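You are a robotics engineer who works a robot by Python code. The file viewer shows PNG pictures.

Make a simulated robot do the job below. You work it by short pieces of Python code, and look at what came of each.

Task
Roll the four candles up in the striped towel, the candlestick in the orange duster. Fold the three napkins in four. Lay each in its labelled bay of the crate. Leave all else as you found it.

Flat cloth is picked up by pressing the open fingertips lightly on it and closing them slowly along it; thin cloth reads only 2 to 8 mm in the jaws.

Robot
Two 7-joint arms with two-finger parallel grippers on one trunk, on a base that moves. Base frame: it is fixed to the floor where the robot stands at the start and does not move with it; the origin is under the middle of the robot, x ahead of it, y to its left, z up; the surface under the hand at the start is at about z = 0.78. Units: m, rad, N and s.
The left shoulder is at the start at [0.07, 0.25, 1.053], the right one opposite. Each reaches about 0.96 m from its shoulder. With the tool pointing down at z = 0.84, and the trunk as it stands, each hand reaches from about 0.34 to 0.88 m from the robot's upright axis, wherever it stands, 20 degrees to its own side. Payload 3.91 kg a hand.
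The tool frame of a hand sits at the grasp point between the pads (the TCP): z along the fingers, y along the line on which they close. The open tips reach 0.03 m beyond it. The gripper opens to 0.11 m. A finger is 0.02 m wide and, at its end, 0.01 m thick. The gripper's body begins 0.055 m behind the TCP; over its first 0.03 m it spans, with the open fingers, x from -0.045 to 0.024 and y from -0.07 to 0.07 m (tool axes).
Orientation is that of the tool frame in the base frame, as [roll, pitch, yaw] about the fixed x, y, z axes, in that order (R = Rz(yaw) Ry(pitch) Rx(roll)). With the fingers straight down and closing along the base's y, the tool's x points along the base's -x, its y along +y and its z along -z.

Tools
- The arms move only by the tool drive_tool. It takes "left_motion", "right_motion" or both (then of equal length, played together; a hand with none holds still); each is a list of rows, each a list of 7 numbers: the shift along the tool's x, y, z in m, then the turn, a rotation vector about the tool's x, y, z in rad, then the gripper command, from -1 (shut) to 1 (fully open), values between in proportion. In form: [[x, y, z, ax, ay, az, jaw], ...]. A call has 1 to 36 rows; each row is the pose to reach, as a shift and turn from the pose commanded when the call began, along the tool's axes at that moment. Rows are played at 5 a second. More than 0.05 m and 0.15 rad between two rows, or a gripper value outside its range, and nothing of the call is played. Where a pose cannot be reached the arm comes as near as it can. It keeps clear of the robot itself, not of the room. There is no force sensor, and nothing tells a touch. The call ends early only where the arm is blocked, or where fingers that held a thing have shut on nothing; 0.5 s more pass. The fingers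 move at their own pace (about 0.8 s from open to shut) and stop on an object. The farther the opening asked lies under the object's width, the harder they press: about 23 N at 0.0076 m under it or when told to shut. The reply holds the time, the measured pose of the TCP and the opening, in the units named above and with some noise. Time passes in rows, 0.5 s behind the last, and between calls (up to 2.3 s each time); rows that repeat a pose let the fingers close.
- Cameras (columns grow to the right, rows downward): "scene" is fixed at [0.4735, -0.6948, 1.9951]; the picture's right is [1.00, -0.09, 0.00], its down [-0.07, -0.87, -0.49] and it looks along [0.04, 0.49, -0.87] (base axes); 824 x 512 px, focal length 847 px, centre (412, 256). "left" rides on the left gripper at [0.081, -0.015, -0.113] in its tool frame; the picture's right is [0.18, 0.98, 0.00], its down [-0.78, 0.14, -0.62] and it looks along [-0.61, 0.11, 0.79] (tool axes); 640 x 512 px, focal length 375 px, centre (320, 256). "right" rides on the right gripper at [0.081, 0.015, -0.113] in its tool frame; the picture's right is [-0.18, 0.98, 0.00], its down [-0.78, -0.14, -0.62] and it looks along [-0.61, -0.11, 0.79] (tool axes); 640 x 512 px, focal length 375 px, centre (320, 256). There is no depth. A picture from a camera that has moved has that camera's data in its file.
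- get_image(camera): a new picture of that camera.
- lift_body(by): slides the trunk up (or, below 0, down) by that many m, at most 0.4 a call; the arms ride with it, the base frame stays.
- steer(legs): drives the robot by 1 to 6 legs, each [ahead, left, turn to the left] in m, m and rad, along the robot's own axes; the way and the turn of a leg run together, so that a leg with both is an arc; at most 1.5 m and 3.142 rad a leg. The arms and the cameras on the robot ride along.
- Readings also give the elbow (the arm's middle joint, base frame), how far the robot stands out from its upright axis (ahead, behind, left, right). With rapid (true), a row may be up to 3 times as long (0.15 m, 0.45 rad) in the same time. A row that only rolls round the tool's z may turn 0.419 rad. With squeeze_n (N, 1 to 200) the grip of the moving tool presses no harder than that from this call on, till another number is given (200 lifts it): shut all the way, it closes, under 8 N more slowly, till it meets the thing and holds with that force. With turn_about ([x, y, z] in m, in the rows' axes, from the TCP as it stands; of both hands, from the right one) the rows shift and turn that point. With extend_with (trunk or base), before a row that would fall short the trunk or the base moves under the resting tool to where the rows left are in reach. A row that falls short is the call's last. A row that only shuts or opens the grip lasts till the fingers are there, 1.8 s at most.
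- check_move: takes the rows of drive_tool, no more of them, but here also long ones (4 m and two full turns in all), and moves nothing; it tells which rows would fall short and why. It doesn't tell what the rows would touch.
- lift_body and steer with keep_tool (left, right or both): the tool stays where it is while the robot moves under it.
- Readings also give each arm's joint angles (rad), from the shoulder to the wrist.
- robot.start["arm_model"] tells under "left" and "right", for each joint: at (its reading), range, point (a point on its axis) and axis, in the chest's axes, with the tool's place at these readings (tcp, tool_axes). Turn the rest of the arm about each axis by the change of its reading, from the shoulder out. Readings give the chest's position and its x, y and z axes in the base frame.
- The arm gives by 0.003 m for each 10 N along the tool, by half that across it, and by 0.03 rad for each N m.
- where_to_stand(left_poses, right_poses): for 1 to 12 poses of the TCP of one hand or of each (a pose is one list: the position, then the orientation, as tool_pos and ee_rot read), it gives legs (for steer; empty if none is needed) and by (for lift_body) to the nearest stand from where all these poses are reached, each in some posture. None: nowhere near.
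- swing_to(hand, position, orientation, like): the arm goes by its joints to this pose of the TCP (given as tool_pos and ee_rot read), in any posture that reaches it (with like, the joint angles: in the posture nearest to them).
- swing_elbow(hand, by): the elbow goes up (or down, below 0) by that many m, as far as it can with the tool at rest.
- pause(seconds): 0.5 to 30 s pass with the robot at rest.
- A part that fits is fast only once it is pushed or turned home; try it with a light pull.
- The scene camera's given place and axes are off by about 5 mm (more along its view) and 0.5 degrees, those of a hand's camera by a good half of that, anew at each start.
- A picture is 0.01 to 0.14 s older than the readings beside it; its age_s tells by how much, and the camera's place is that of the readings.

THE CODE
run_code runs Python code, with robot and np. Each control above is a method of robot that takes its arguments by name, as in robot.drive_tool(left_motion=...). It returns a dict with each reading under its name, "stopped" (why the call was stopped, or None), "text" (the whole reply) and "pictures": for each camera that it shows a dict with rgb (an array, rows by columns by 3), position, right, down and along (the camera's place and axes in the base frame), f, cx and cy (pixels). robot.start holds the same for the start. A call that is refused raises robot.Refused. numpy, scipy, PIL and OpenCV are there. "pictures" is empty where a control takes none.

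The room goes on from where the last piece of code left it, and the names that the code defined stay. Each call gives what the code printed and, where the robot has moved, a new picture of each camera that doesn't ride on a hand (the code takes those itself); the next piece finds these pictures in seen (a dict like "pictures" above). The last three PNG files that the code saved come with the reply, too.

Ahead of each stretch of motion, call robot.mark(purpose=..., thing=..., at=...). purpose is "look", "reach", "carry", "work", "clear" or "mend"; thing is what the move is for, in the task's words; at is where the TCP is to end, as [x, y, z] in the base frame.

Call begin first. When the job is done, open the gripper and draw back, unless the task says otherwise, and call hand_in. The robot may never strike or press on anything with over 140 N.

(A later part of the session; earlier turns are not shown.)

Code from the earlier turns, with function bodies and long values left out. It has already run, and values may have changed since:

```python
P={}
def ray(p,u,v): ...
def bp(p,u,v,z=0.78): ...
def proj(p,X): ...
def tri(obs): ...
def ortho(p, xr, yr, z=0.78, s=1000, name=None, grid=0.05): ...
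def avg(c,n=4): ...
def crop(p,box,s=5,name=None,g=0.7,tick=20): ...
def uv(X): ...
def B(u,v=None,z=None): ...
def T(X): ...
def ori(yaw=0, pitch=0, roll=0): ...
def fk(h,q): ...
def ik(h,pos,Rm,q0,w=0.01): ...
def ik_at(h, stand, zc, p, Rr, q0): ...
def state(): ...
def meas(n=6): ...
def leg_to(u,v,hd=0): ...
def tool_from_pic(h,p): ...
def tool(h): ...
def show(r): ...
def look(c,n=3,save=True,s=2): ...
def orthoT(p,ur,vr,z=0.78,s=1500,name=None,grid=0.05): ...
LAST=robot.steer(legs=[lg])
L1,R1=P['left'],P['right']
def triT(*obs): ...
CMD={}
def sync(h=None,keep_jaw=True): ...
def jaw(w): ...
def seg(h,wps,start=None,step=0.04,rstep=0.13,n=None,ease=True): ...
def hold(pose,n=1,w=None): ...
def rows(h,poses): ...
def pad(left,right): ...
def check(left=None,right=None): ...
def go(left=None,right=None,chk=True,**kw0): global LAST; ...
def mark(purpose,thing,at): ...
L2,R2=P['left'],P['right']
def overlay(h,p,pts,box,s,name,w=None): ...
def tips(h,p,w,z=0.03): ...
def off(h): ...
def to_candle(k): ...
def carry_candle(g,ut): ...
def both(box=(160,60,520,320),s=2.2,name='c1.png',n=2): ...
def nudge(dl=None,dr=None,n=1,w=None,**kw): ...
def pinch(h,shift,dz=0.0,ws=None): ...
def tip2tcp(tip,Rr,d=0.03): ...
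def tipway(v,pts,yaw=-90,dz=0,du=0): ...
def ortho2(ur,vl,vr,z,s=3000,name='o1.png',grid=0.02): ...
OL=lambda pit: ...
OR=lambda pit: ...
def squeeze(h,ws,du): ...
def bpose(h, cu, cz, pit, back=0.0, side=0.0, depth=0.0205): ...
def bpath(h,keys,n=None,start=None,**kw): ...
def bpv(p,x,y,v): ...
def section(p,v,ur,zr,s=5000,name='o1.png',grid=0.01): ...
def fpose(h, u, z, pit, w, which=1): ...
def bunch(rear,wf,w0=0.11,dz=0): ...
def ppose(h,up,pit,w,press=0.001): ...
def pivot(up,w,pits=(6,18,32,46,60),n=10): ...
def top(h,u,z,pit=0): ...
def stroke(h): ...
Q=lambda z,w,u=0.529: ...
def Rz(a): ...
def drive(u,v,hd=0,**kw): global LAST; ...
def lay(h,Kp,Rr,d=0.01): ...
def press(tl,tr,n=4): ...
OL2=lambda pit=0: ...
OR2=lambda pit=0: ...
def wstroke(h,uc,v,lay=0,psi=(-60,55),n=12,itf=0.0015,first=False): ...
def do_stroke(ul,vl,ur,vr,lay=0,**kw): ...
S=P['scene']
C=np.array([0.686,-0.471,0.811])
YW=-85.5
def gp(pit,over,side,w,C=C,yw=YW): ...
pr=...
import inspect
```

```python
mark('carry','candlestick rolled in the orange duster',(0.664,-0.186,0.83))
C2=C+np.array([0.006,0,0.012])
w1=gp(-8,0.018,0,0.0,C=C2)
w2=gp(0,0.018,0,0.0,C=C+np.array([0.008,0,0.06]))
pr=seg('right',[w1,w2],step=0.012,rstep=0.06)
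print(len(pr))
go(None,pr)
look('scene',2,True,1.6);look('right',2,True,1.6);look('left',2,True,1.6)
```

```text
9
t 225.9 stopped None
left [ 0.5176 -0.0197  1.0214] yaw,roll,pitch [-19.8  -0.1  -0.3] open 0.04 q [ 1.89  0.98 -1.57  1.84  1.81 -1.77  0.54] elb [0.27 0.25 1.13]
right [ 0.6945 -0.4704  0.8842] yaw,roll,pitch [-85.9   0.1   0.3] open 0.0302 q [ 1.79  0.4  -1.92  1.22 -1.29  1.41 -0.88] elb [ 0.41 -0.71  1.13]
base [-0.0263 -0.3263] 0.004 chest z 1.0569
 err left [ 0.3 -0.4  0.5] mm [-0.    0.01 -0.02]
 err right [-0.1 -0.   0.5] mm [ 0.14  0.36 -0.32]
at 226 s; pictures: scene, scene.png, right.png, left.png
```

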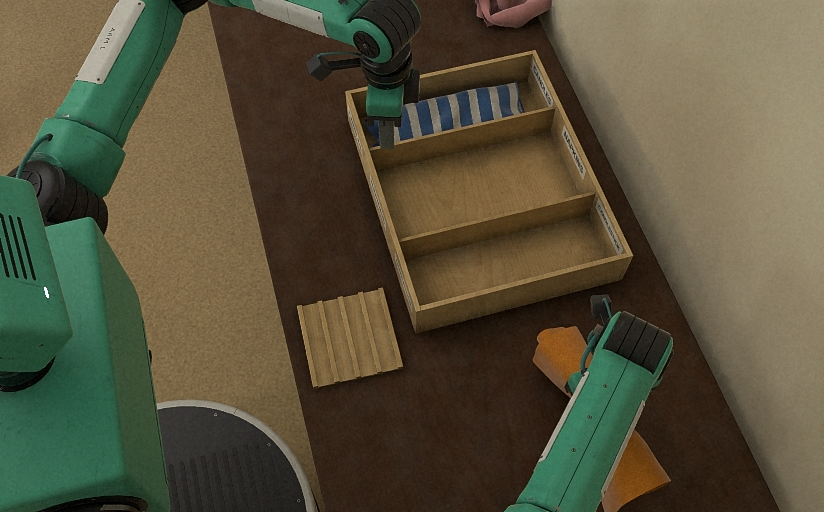

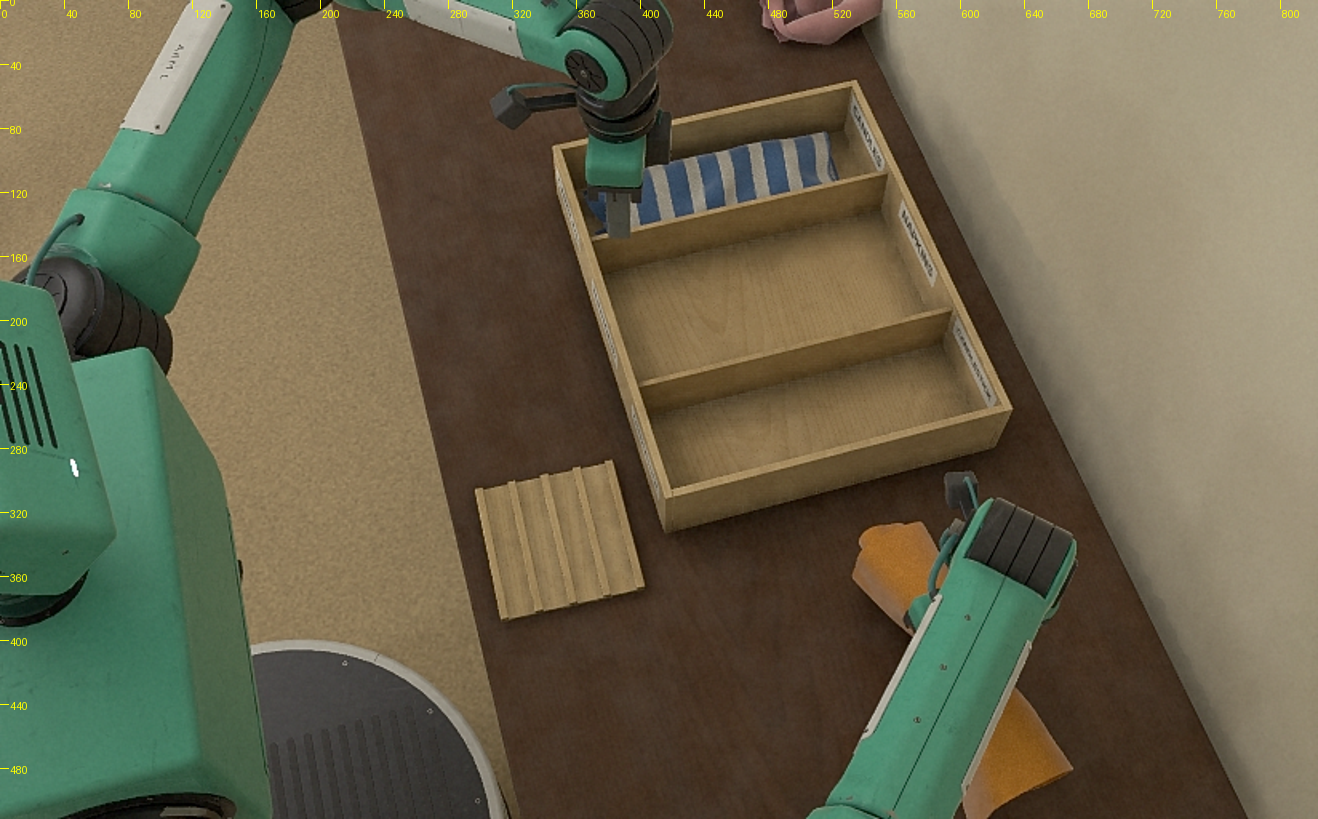

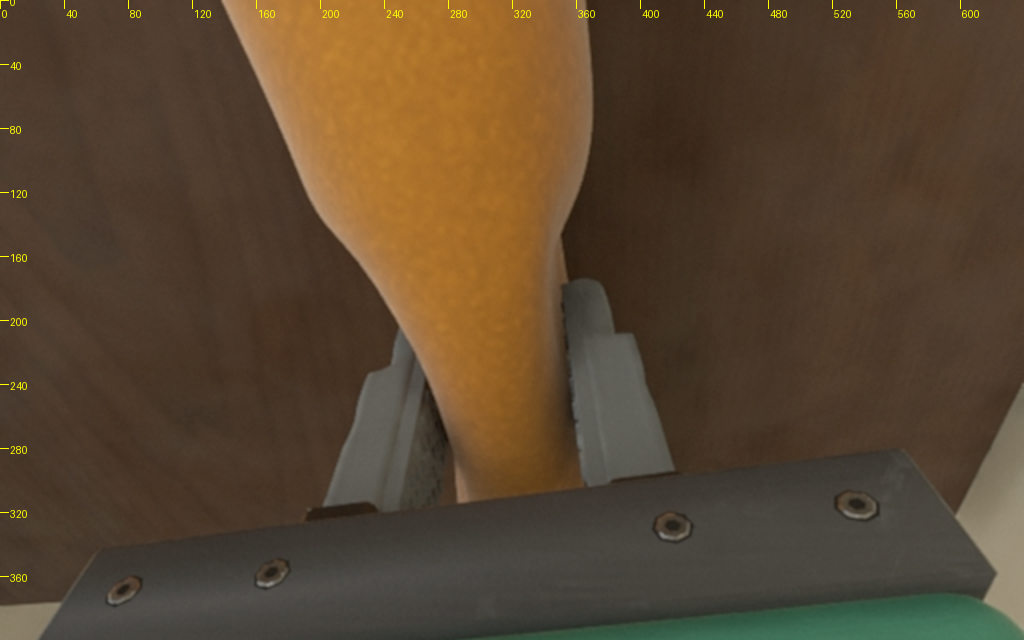

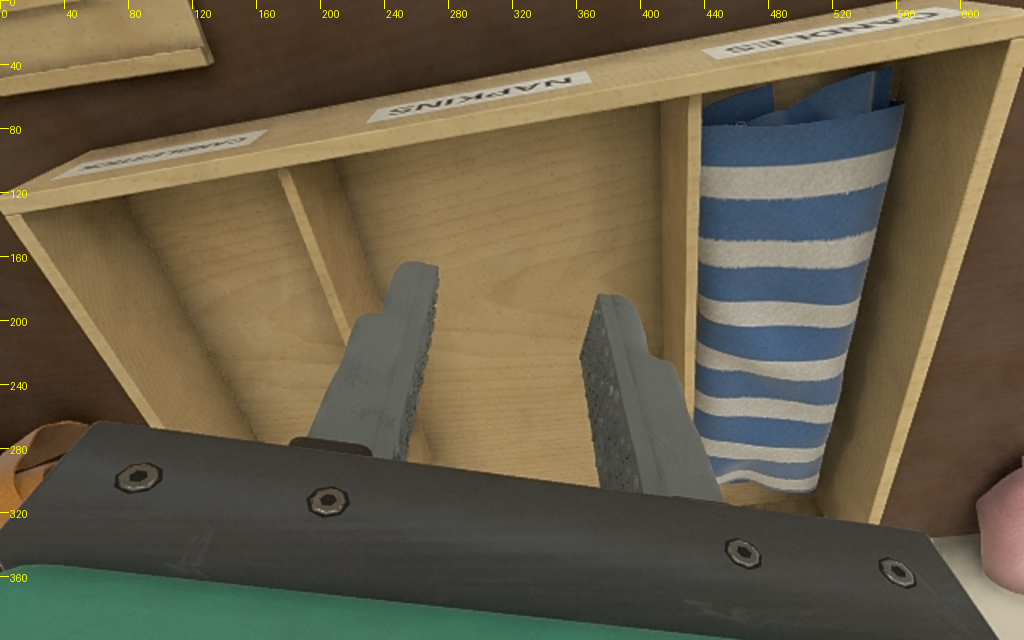

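```python
pr=seg('right',[((0.69,-0.455,0.945),ori(-70)),((0.675,-0.36,0.99),ori(-30)),((0.665,-0.25,0.995),ori(-4)),((0.664,-0.176,0.985),ori(0))],step=0.03,rstep=0.12)
print(len(pr))
go(None,pr)
look('scene',2,False);crop(P['scene'],(330,60,680,360),3.2,'scene.png',g=0.8,tick=20);look('right',2,True,1.6);look('left',2,True,1.6)
```

```text
16
t 230.1 stopped None
left [ 0.5176 -0.0198  1.0214] yaw,roll,pitch [-19.8  -0.1  -0.3] open 0.04 q [ 1.89  0.98 -1.57  1.84  1.81 -1.78  0.54] elb [0.27 0.25 1.13]
right [ 0.6668 -0.1753  0.987 ] yaw,roll,pitch [-0.7  0.1  0.3] open 0.0299 q [ 1.81 -0.26 -1.7   0.62 -1.28  1.65 -2.24] elb [ 0.41 -0.45  1.14]
base [-0.0263 -0.3264] 0.004 chest z 1.0563
 err left [0.2 0.1 0.3] mm [-0.03  0.01 -0.02]
 err right [2.9 0.8 1.5] mm [ 0.22  0.28 -0.66]
at 232 s; pictures: scene, scene.png, right.png, left.png
```

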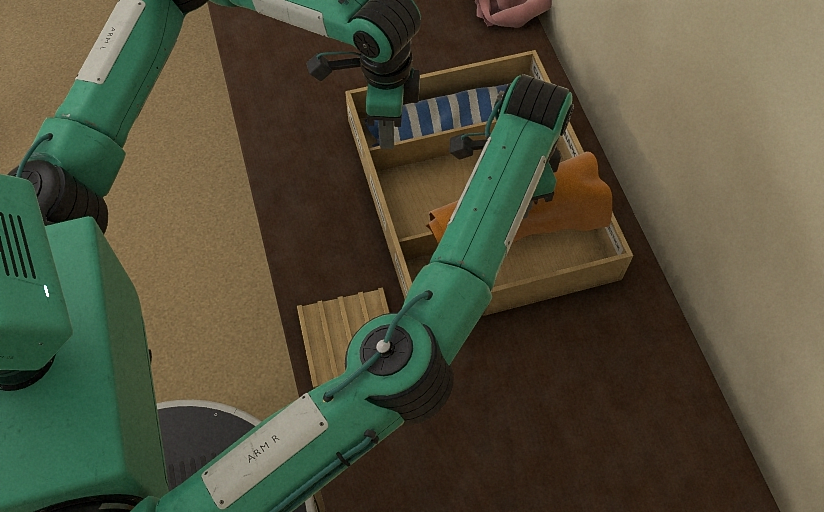

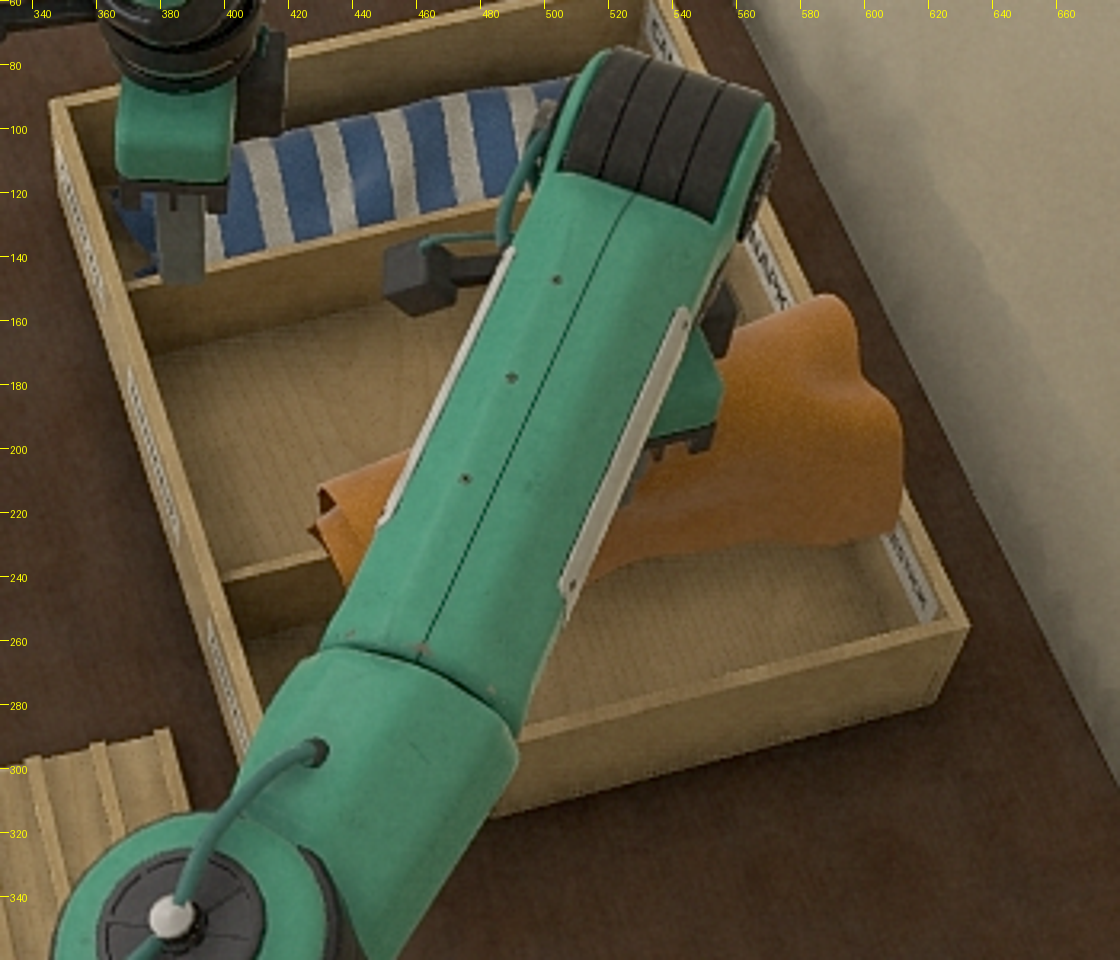

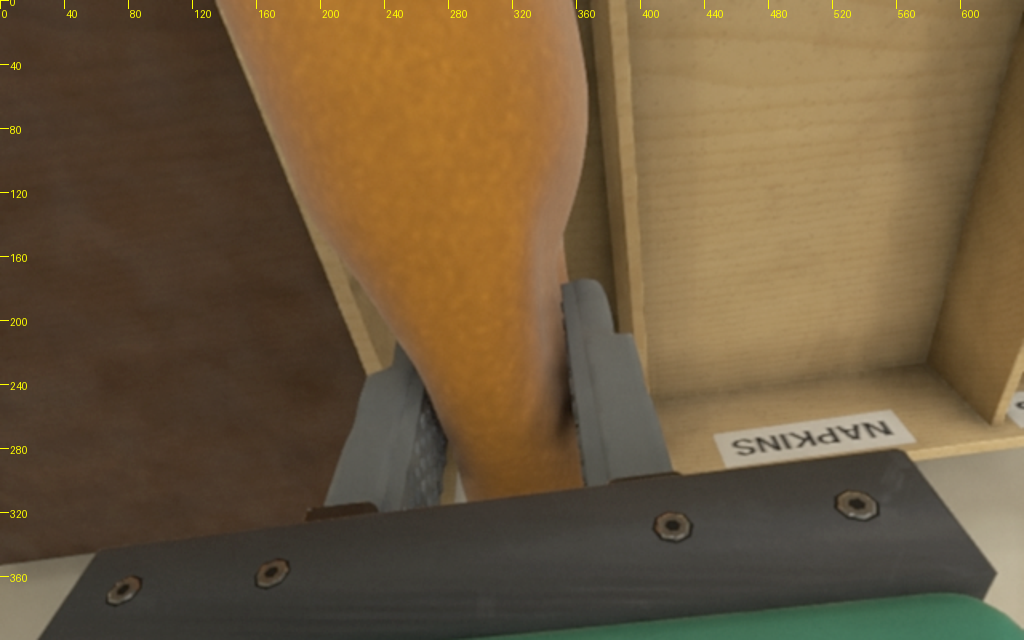

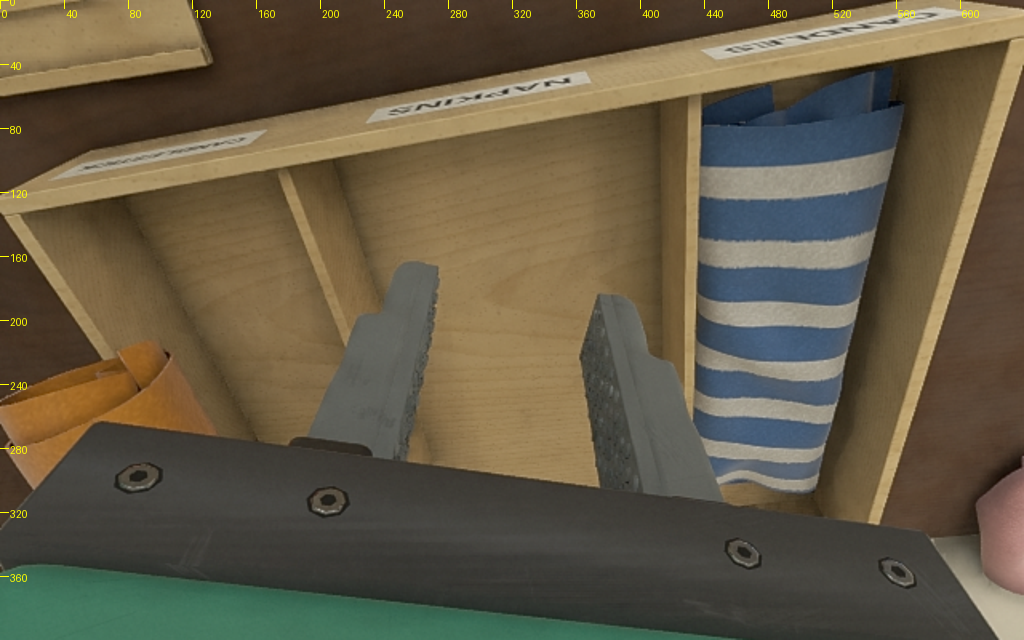

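```python
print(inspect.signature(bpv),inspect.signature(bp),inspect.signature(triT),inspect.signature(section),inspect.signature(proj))
S=P['scene']
for nm,(x,y) in dict(near_top=(429,212),near2=(426,224),far_top=(590,152),far_mid=(612,195),far_bot=(610,225),tail=(540,235),tail2=(515,241)).items():
    print(nm,[np.round(bpv(S,x,y,v),3) for v in (-0.16,-0.18,-0.20,-0.22)])
crop(P['left'],(0,180,200,340),6,'left.png',g=0.8,tick=20)
crop(S,(400,180,480,260),10,'scene.png',g=0.8,tick=10)
```

```text
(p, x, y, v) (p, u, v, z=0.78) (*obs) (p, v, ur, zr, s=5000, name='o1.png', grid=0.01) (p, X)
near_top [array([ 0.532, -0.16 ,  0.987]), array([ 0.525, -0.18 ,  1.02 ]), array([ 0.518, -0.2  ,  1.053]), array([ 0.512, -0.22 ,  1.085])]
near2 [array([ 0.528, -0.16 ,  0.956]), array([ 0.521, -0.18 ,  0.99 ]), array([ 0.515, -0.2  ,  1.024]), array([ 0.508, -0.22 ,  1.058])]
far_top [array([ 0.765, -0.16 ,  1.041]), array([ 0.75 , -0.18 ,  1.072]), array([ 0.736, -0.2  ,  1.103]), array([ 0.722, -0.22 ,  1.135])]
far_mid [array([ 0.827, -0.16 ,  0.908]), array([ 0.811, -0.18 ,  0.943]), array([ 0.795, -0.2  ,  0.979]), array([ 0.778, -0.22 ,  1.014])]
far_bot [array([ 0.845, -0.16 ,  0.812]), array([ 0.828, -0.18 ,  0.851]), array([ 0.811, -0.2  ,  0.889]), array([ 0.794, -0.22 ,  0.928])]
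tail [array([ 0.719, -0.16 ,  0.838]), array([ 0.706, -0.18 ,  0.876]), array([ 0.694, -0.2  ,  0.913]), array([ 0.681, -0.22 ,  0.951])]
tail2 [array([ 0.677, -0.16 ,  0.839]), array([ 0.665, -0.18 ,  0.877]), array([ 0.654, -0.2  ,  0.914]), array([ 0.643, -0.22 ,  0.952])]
at 232 s; pictures: left.png, scene.png
```

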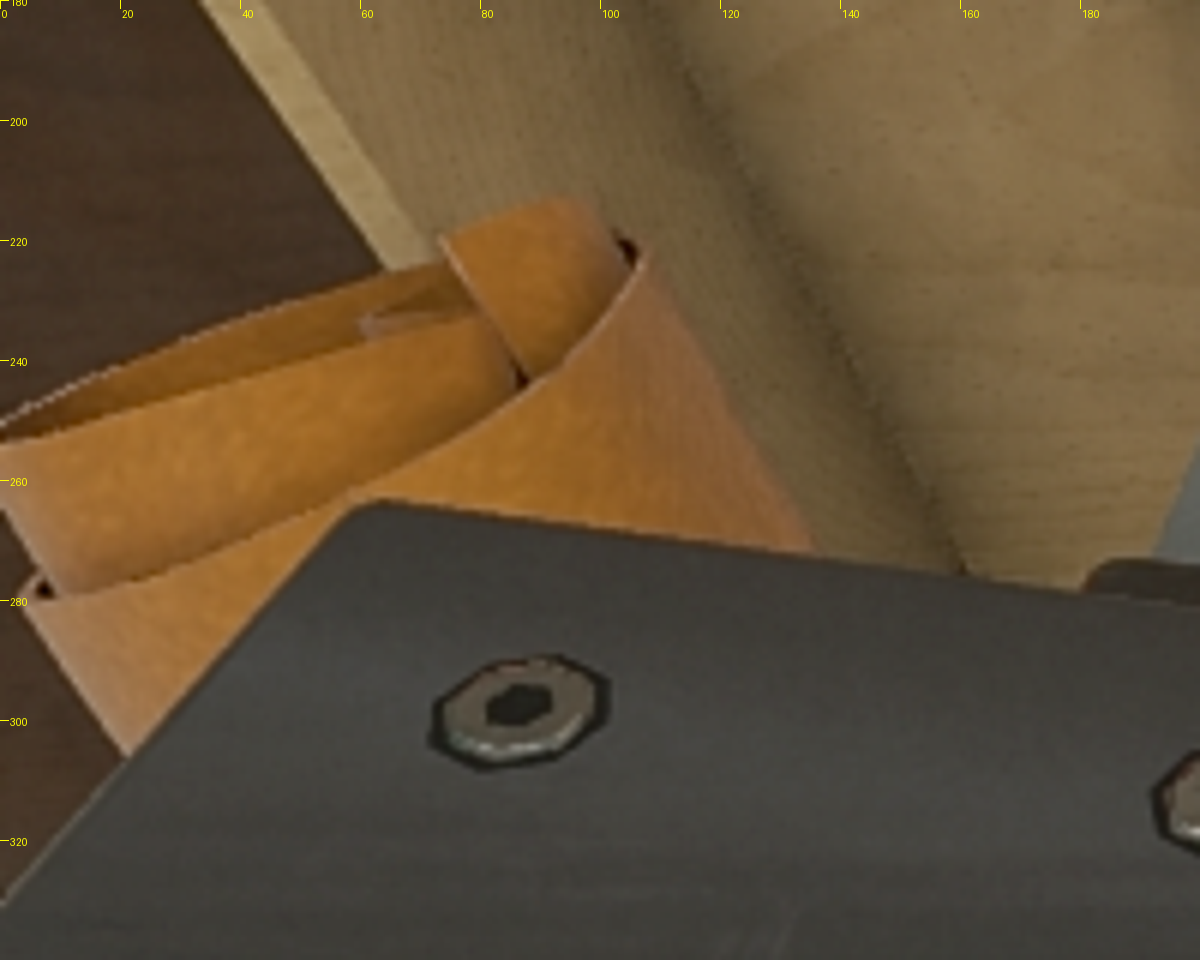

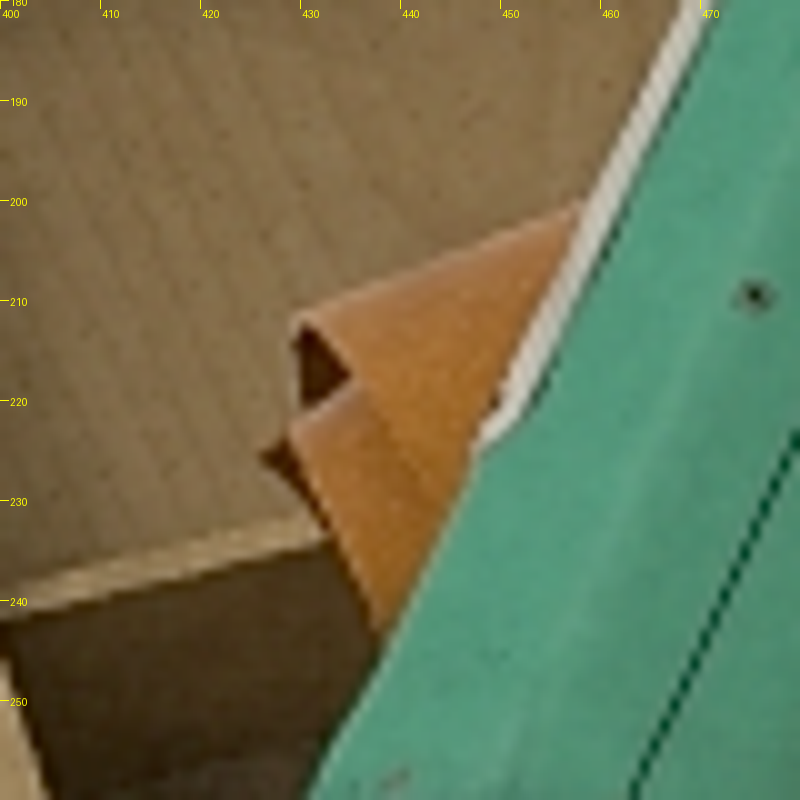

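```python
Lp=P['left']
print(triT((Lp,107,222),(S,429.5,212)))
print(triT((Lp,74,220),(S,426,225.5)))
print(triT((Lp,86,234),(S,429,223)))
for x,y in [(0,250),(3,280),(30,238),(107,222),(74,220)]:
    print((x,y),[np.round(bp(Lp,x,y,z),3) for z in (0.99,0.96,0.93)])
```

```text
(array([ 0.5344, -0.1431,  0.9558]), [array([3.8, 6.5]), array([-2.3,  1.6])])
(array([ 0.5268, -0.1616,  0.9546]), [array([0.5, 0.8]), array([-0.3,  0.1])])
(array([ 0.5338, -0.1588,  0.9561]), [array([-1.5, -2.3]), array([ 0.8, -0.6])])
(0, 250) [array([ 0.542, -0.072,  0.99 ]), array([ 0.566, -0.104,  0.96 ]), array([ 0.59 , -0.135,  0.93 ])]
(3, 280) [array([ 0.562, -0.08 ,  0.99 ]), array([ 0.59 , -0.114,  0.96 ]), array([ 0.617, -0.147,  0.93 ])]
(30, 238) [array([ 0.535, -0.055,  0.99 ]), array([ 0.557, -0.082,  0.96 ]), array([ 0.579, -0.11 ,  0.93 ])]
(107, 222) [array([ 0.525, -0.016,  0.99 ]), array([ 0.545, -0.035,  0.96 ]), array([ 0.565, -0.055,  0.93 ])]
(74, 220) [array([ 0.524, -0.03 ,  0.99 ]), array([ 0.544, -0.053,  0.96 ]), array([ 0.564, -0.076,  0.93 ])]
at 232 s; pictures: none, as the robot has not moved
```

```python
sync('right');CMD['right'][2]=0.0
pr=seg('right',[((0.663,-0.168,0.935),ori(0,0,0)),((0.663,-0.167,0.895),ori(0,0,-2)),((0.663,-0.180,0.866),ori(0,0,-7)),((0.663,-0.192,0.843),ori(0,0,-10))],step=0.018,rstep=0.06)
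print(len(pr))
go(None,pr)
look('scene',2,False);crop(P['scene'],(330,100,680,360),3.2,'scene.png',g=0.8,tick=20);look('right',2,True,1.6);look('left',2,True,1.6)
```

```text
10
t 234.1 stopped None
left [ 0.5177 -0.0195  1.0211] yaw,roll,pitch [-19.8  -0.1  -0.3] open 0.04 q [ 1.89  0.98 -1.57  1.84  1.81 -1.78  0.54] elb [0.27 0.25 1.13]
right [ 0.6631 -0.1912  0.843 ] yaw,roll,pitch [ -0.2 -10.1  -0.2] open 0.0299 q [ 1.64 -0.29 -1.85  0.66 -1.41  1.58 -2.2 ] elb [ 0.42 -0.44  1.08]
base [-0.0263 -0.3263] 0.004 chest z 1.0563
 err left [ 0.4 -0.1  0.1] mm [-0.02  0.   -0.02]
 err right [-0.   0.5 -0.3] mm [ 0.01 -0.16 -0.17]
at 234 s; pictures: scene, scene.png, right.png, left.png
```

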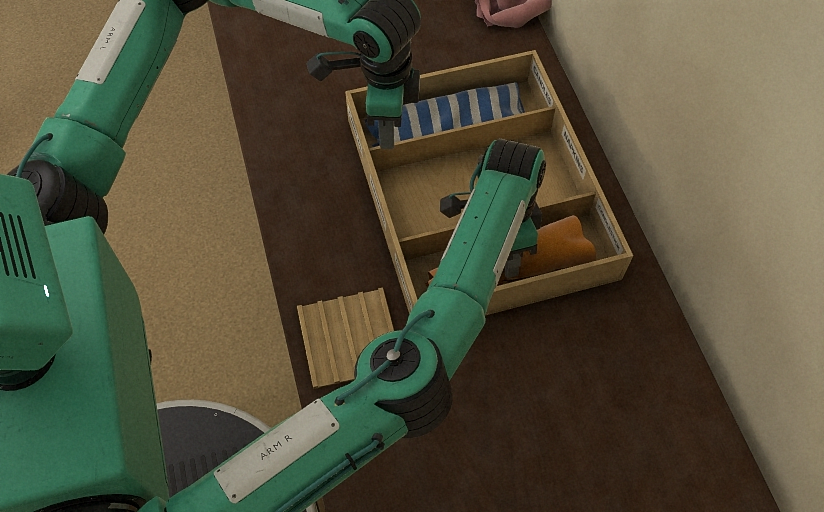

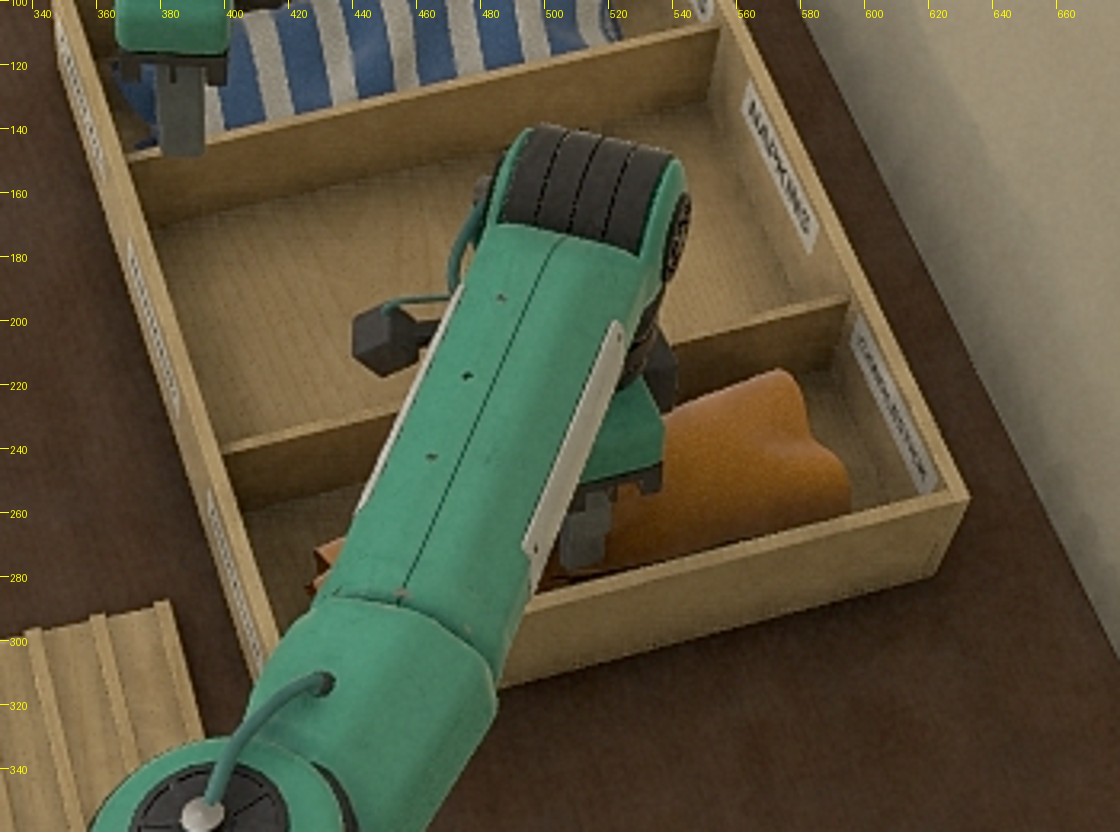

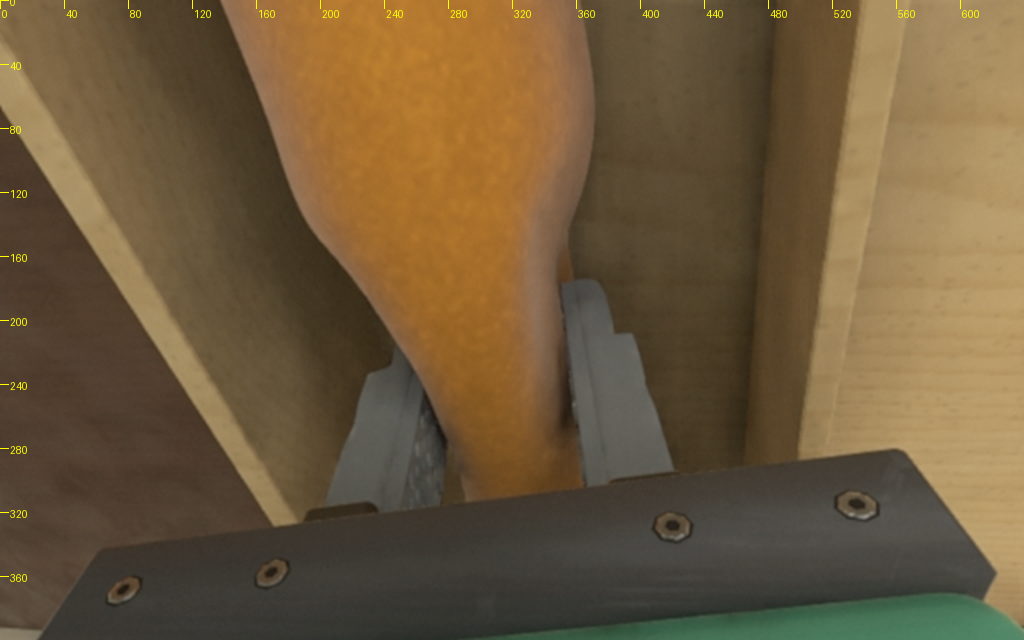

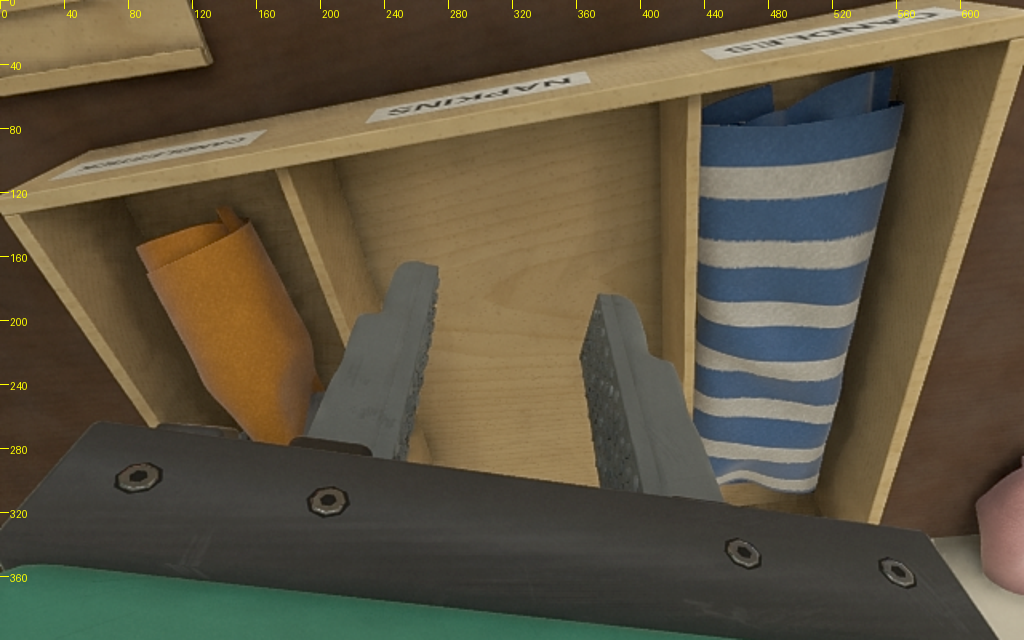

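```python
pr=seg('right',[((0.663,-0.194,0.8315),ori(0,0,-10))],n=3)
go(None,pr)
both((100,0,560,340),1.6,'c1.png')
```

```text
t 235.1 stopped None
left [ 0.5175 -0.0192  1.021 ] yaw,roll,pitch [-19.8  -0.1  -0.3] open 0.04 q [ 1.89  0.98 -1.57  1.84  1.81 -1.78  0.54] elb [0.27 0.25 1.13]
right [ 0.6632 -0.1938  0.8318] yaw,roll,pitch [ -0.3 -10.1  -0.2] open 0.0299 q [ 1.63 -0.28 -1.88  0.67 -1.39  1.55 -2.2 ] elb [ 0.42 -0.44  1.07]
base [-0.0263 -0.3263] 0.004 chest z 1.0555
 err left [ 0.2  0.1 -0. ] mm [-0.03  0.   -0.01]
 err right [ 0.2 -0.1 -0.2] mm [ 0.01 -0.18 -0.21]
at 235 s; pictures: scene, c1.png
```

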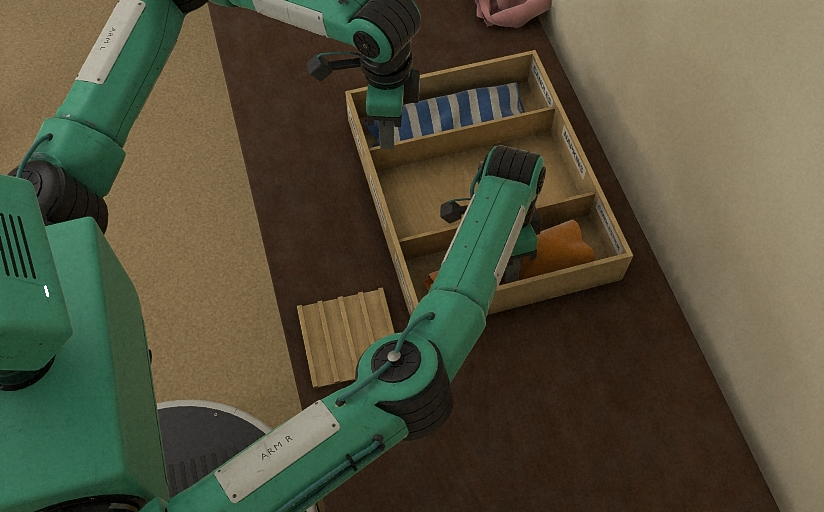

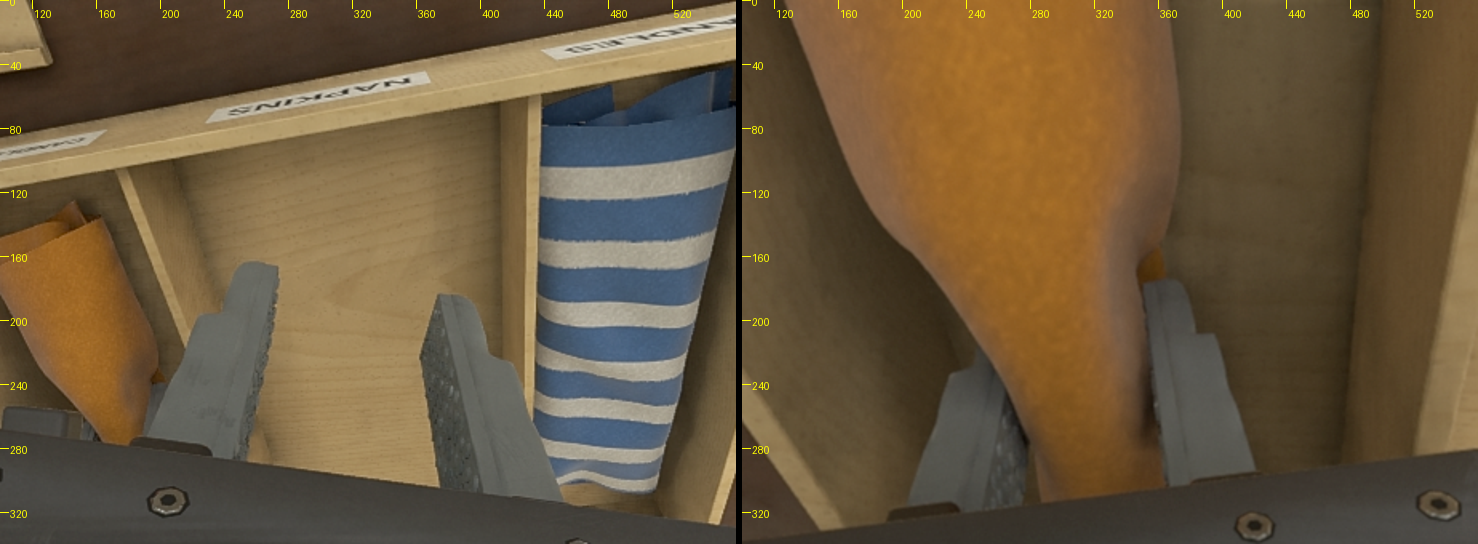

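```python
mark('clear','candlestick rolled in the orange duster',(0.60,-0.22,1.0))
p0,R0_,_=CMD['right']
pr=[[p0+[0,0.001,-0.001],R0_,0.036],[p0+[0,0.002,-0.001],R0_,0.046],[p0+[0,0.003,0],R0_,0.056],[p0+[0,0.003,0.002],R0_,0.058]]
pr+=seg('right',[((0.663,-0.184,0.875),ori(0,0,-8),0.058),((0.655,-0.185,0.93),ori(0,0,-3),0.058),((0.63,-0.21,1.0),ori(0),0.05)],start=pr[-1],step=0.03)
go(None,pr)
look('scene',2,False);crop(P['scene'],(330,100,680,360),3.2,'scene.png',g=0.8,tick=20);look('right',2,True,1.6);look('left',2,True,1.6)
```

```text
t 238.3 stopped None
left [ 0.5176 -0.0193  1.0211] yaw,roll,pitch [-19.8  -0.1  -0.3] open 0.04 q [ 1.89  0.98 -1.57  1.84  1.81 -1.78  0.54] elb [0.27 0.25 1.13]
right [ 0.6294 -0.2106  1.0003] yaw,roll,pitch [-0.2 -0.1  0. ] open 0.0499 q [ 1.87 -0.08 -1.7   0.98 -1.24  1.61 -2.09] elb [ 0.42 -0.52  1.17]
base [-0.0263 -0.3263] 0.004 chest z 1.0554
 err left [ 0.3 -0.   0.2] mm [-0.02  0.   -0.02]
 err right [-0.7 -0.4 -0.1] mm [ 0.02 -0.05 -0.16]
at 238 s; pictures: scene, scene.png, right.png, left.png
```

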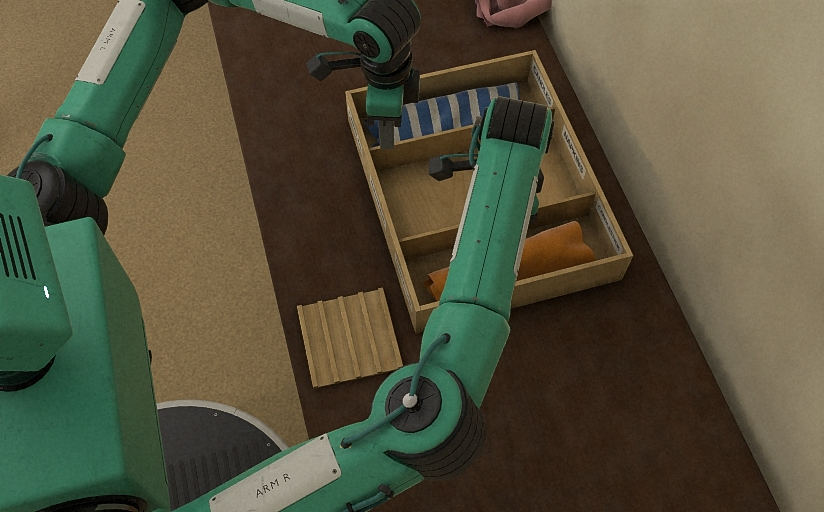

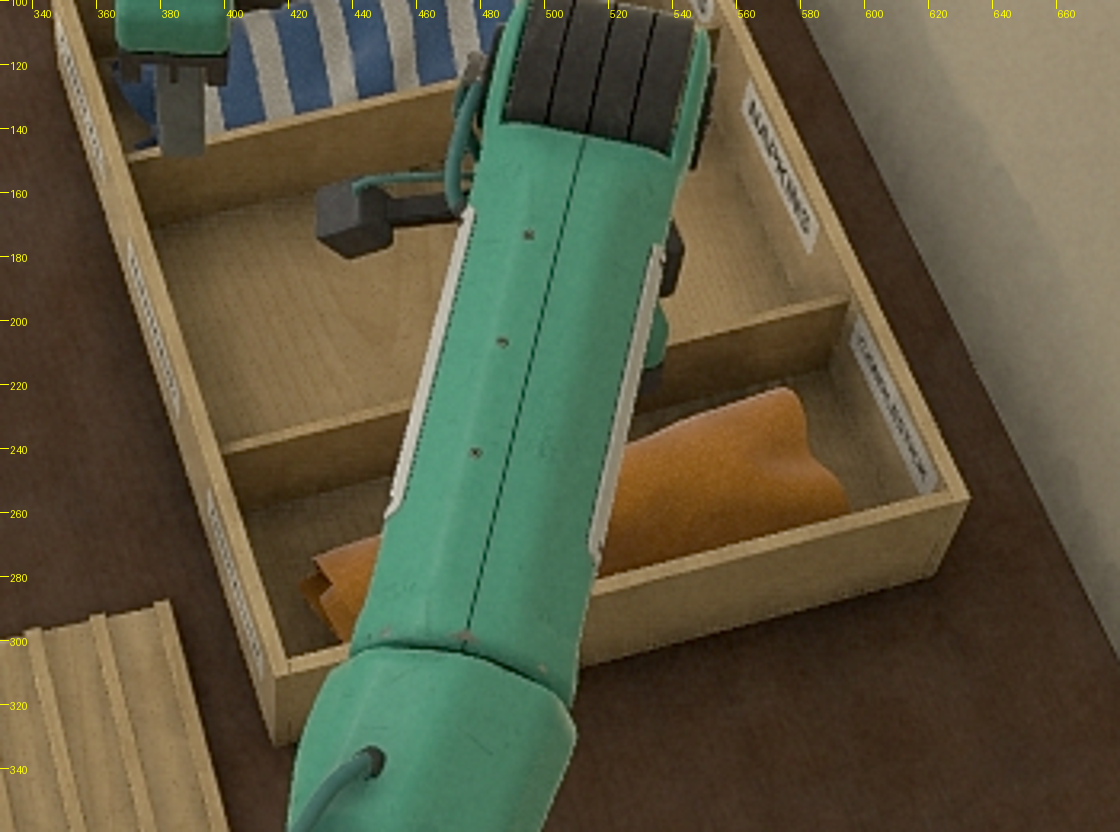

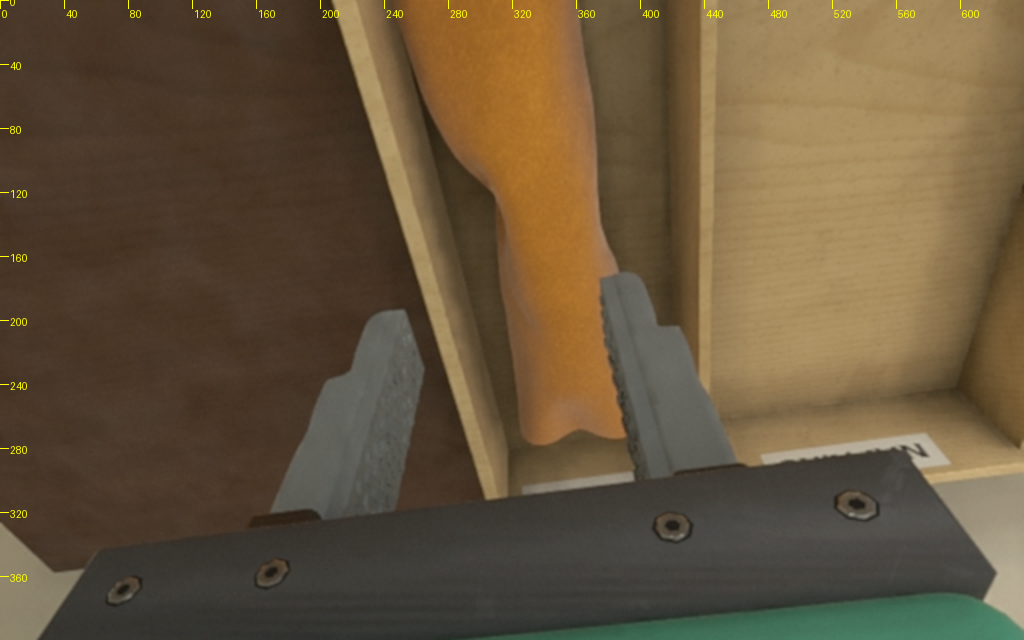

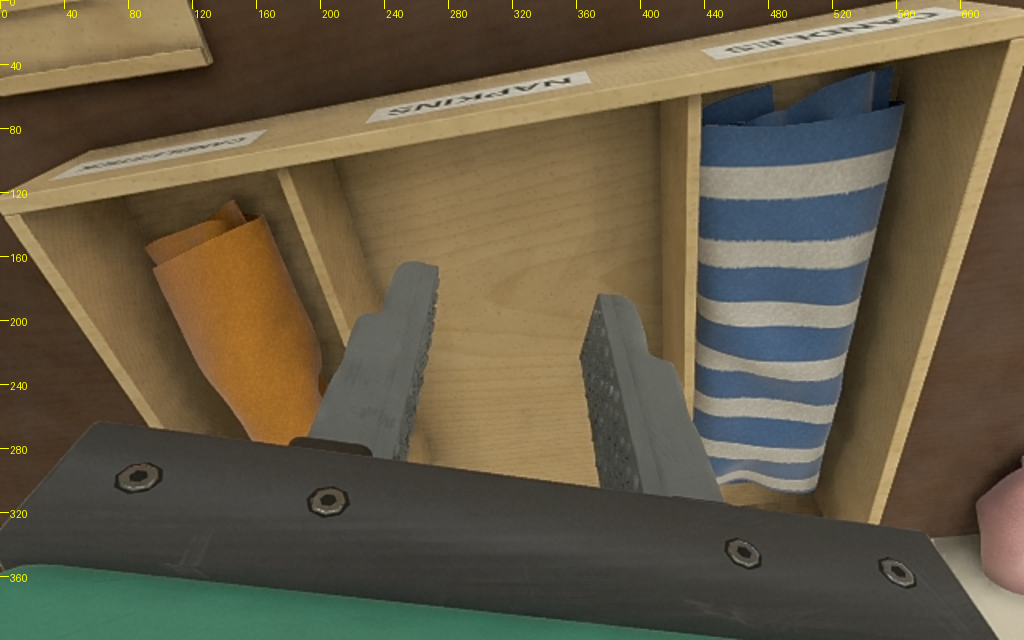

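```python
print(type(L1),L1.keys() if isinstance(L1,dict) else '')
for p in (L1,L2): print(T(p['position']).round(3),T(p['along']).round(2))
crop(L1,(0,0,640,512),1.8,'a.png',g=0.8,tick=40);crop(L2,(0,0,640,512),1.8,'b.png',g=0.8,tick=40)
orthoT(L2,(0.25,0.95),(0.15,0.95),0.781,1300,'o1.png')
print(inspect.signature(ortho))
```

```text
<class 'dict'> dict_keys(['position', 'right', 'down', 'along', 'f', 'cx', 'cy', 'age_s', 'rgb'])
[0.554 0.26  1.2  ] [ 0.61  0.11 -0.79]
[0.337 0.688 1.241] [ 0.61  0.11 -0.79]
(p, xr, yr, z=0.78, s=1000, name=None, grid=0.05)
at 238 s; pictures: a.png, b.png, o1.png
```

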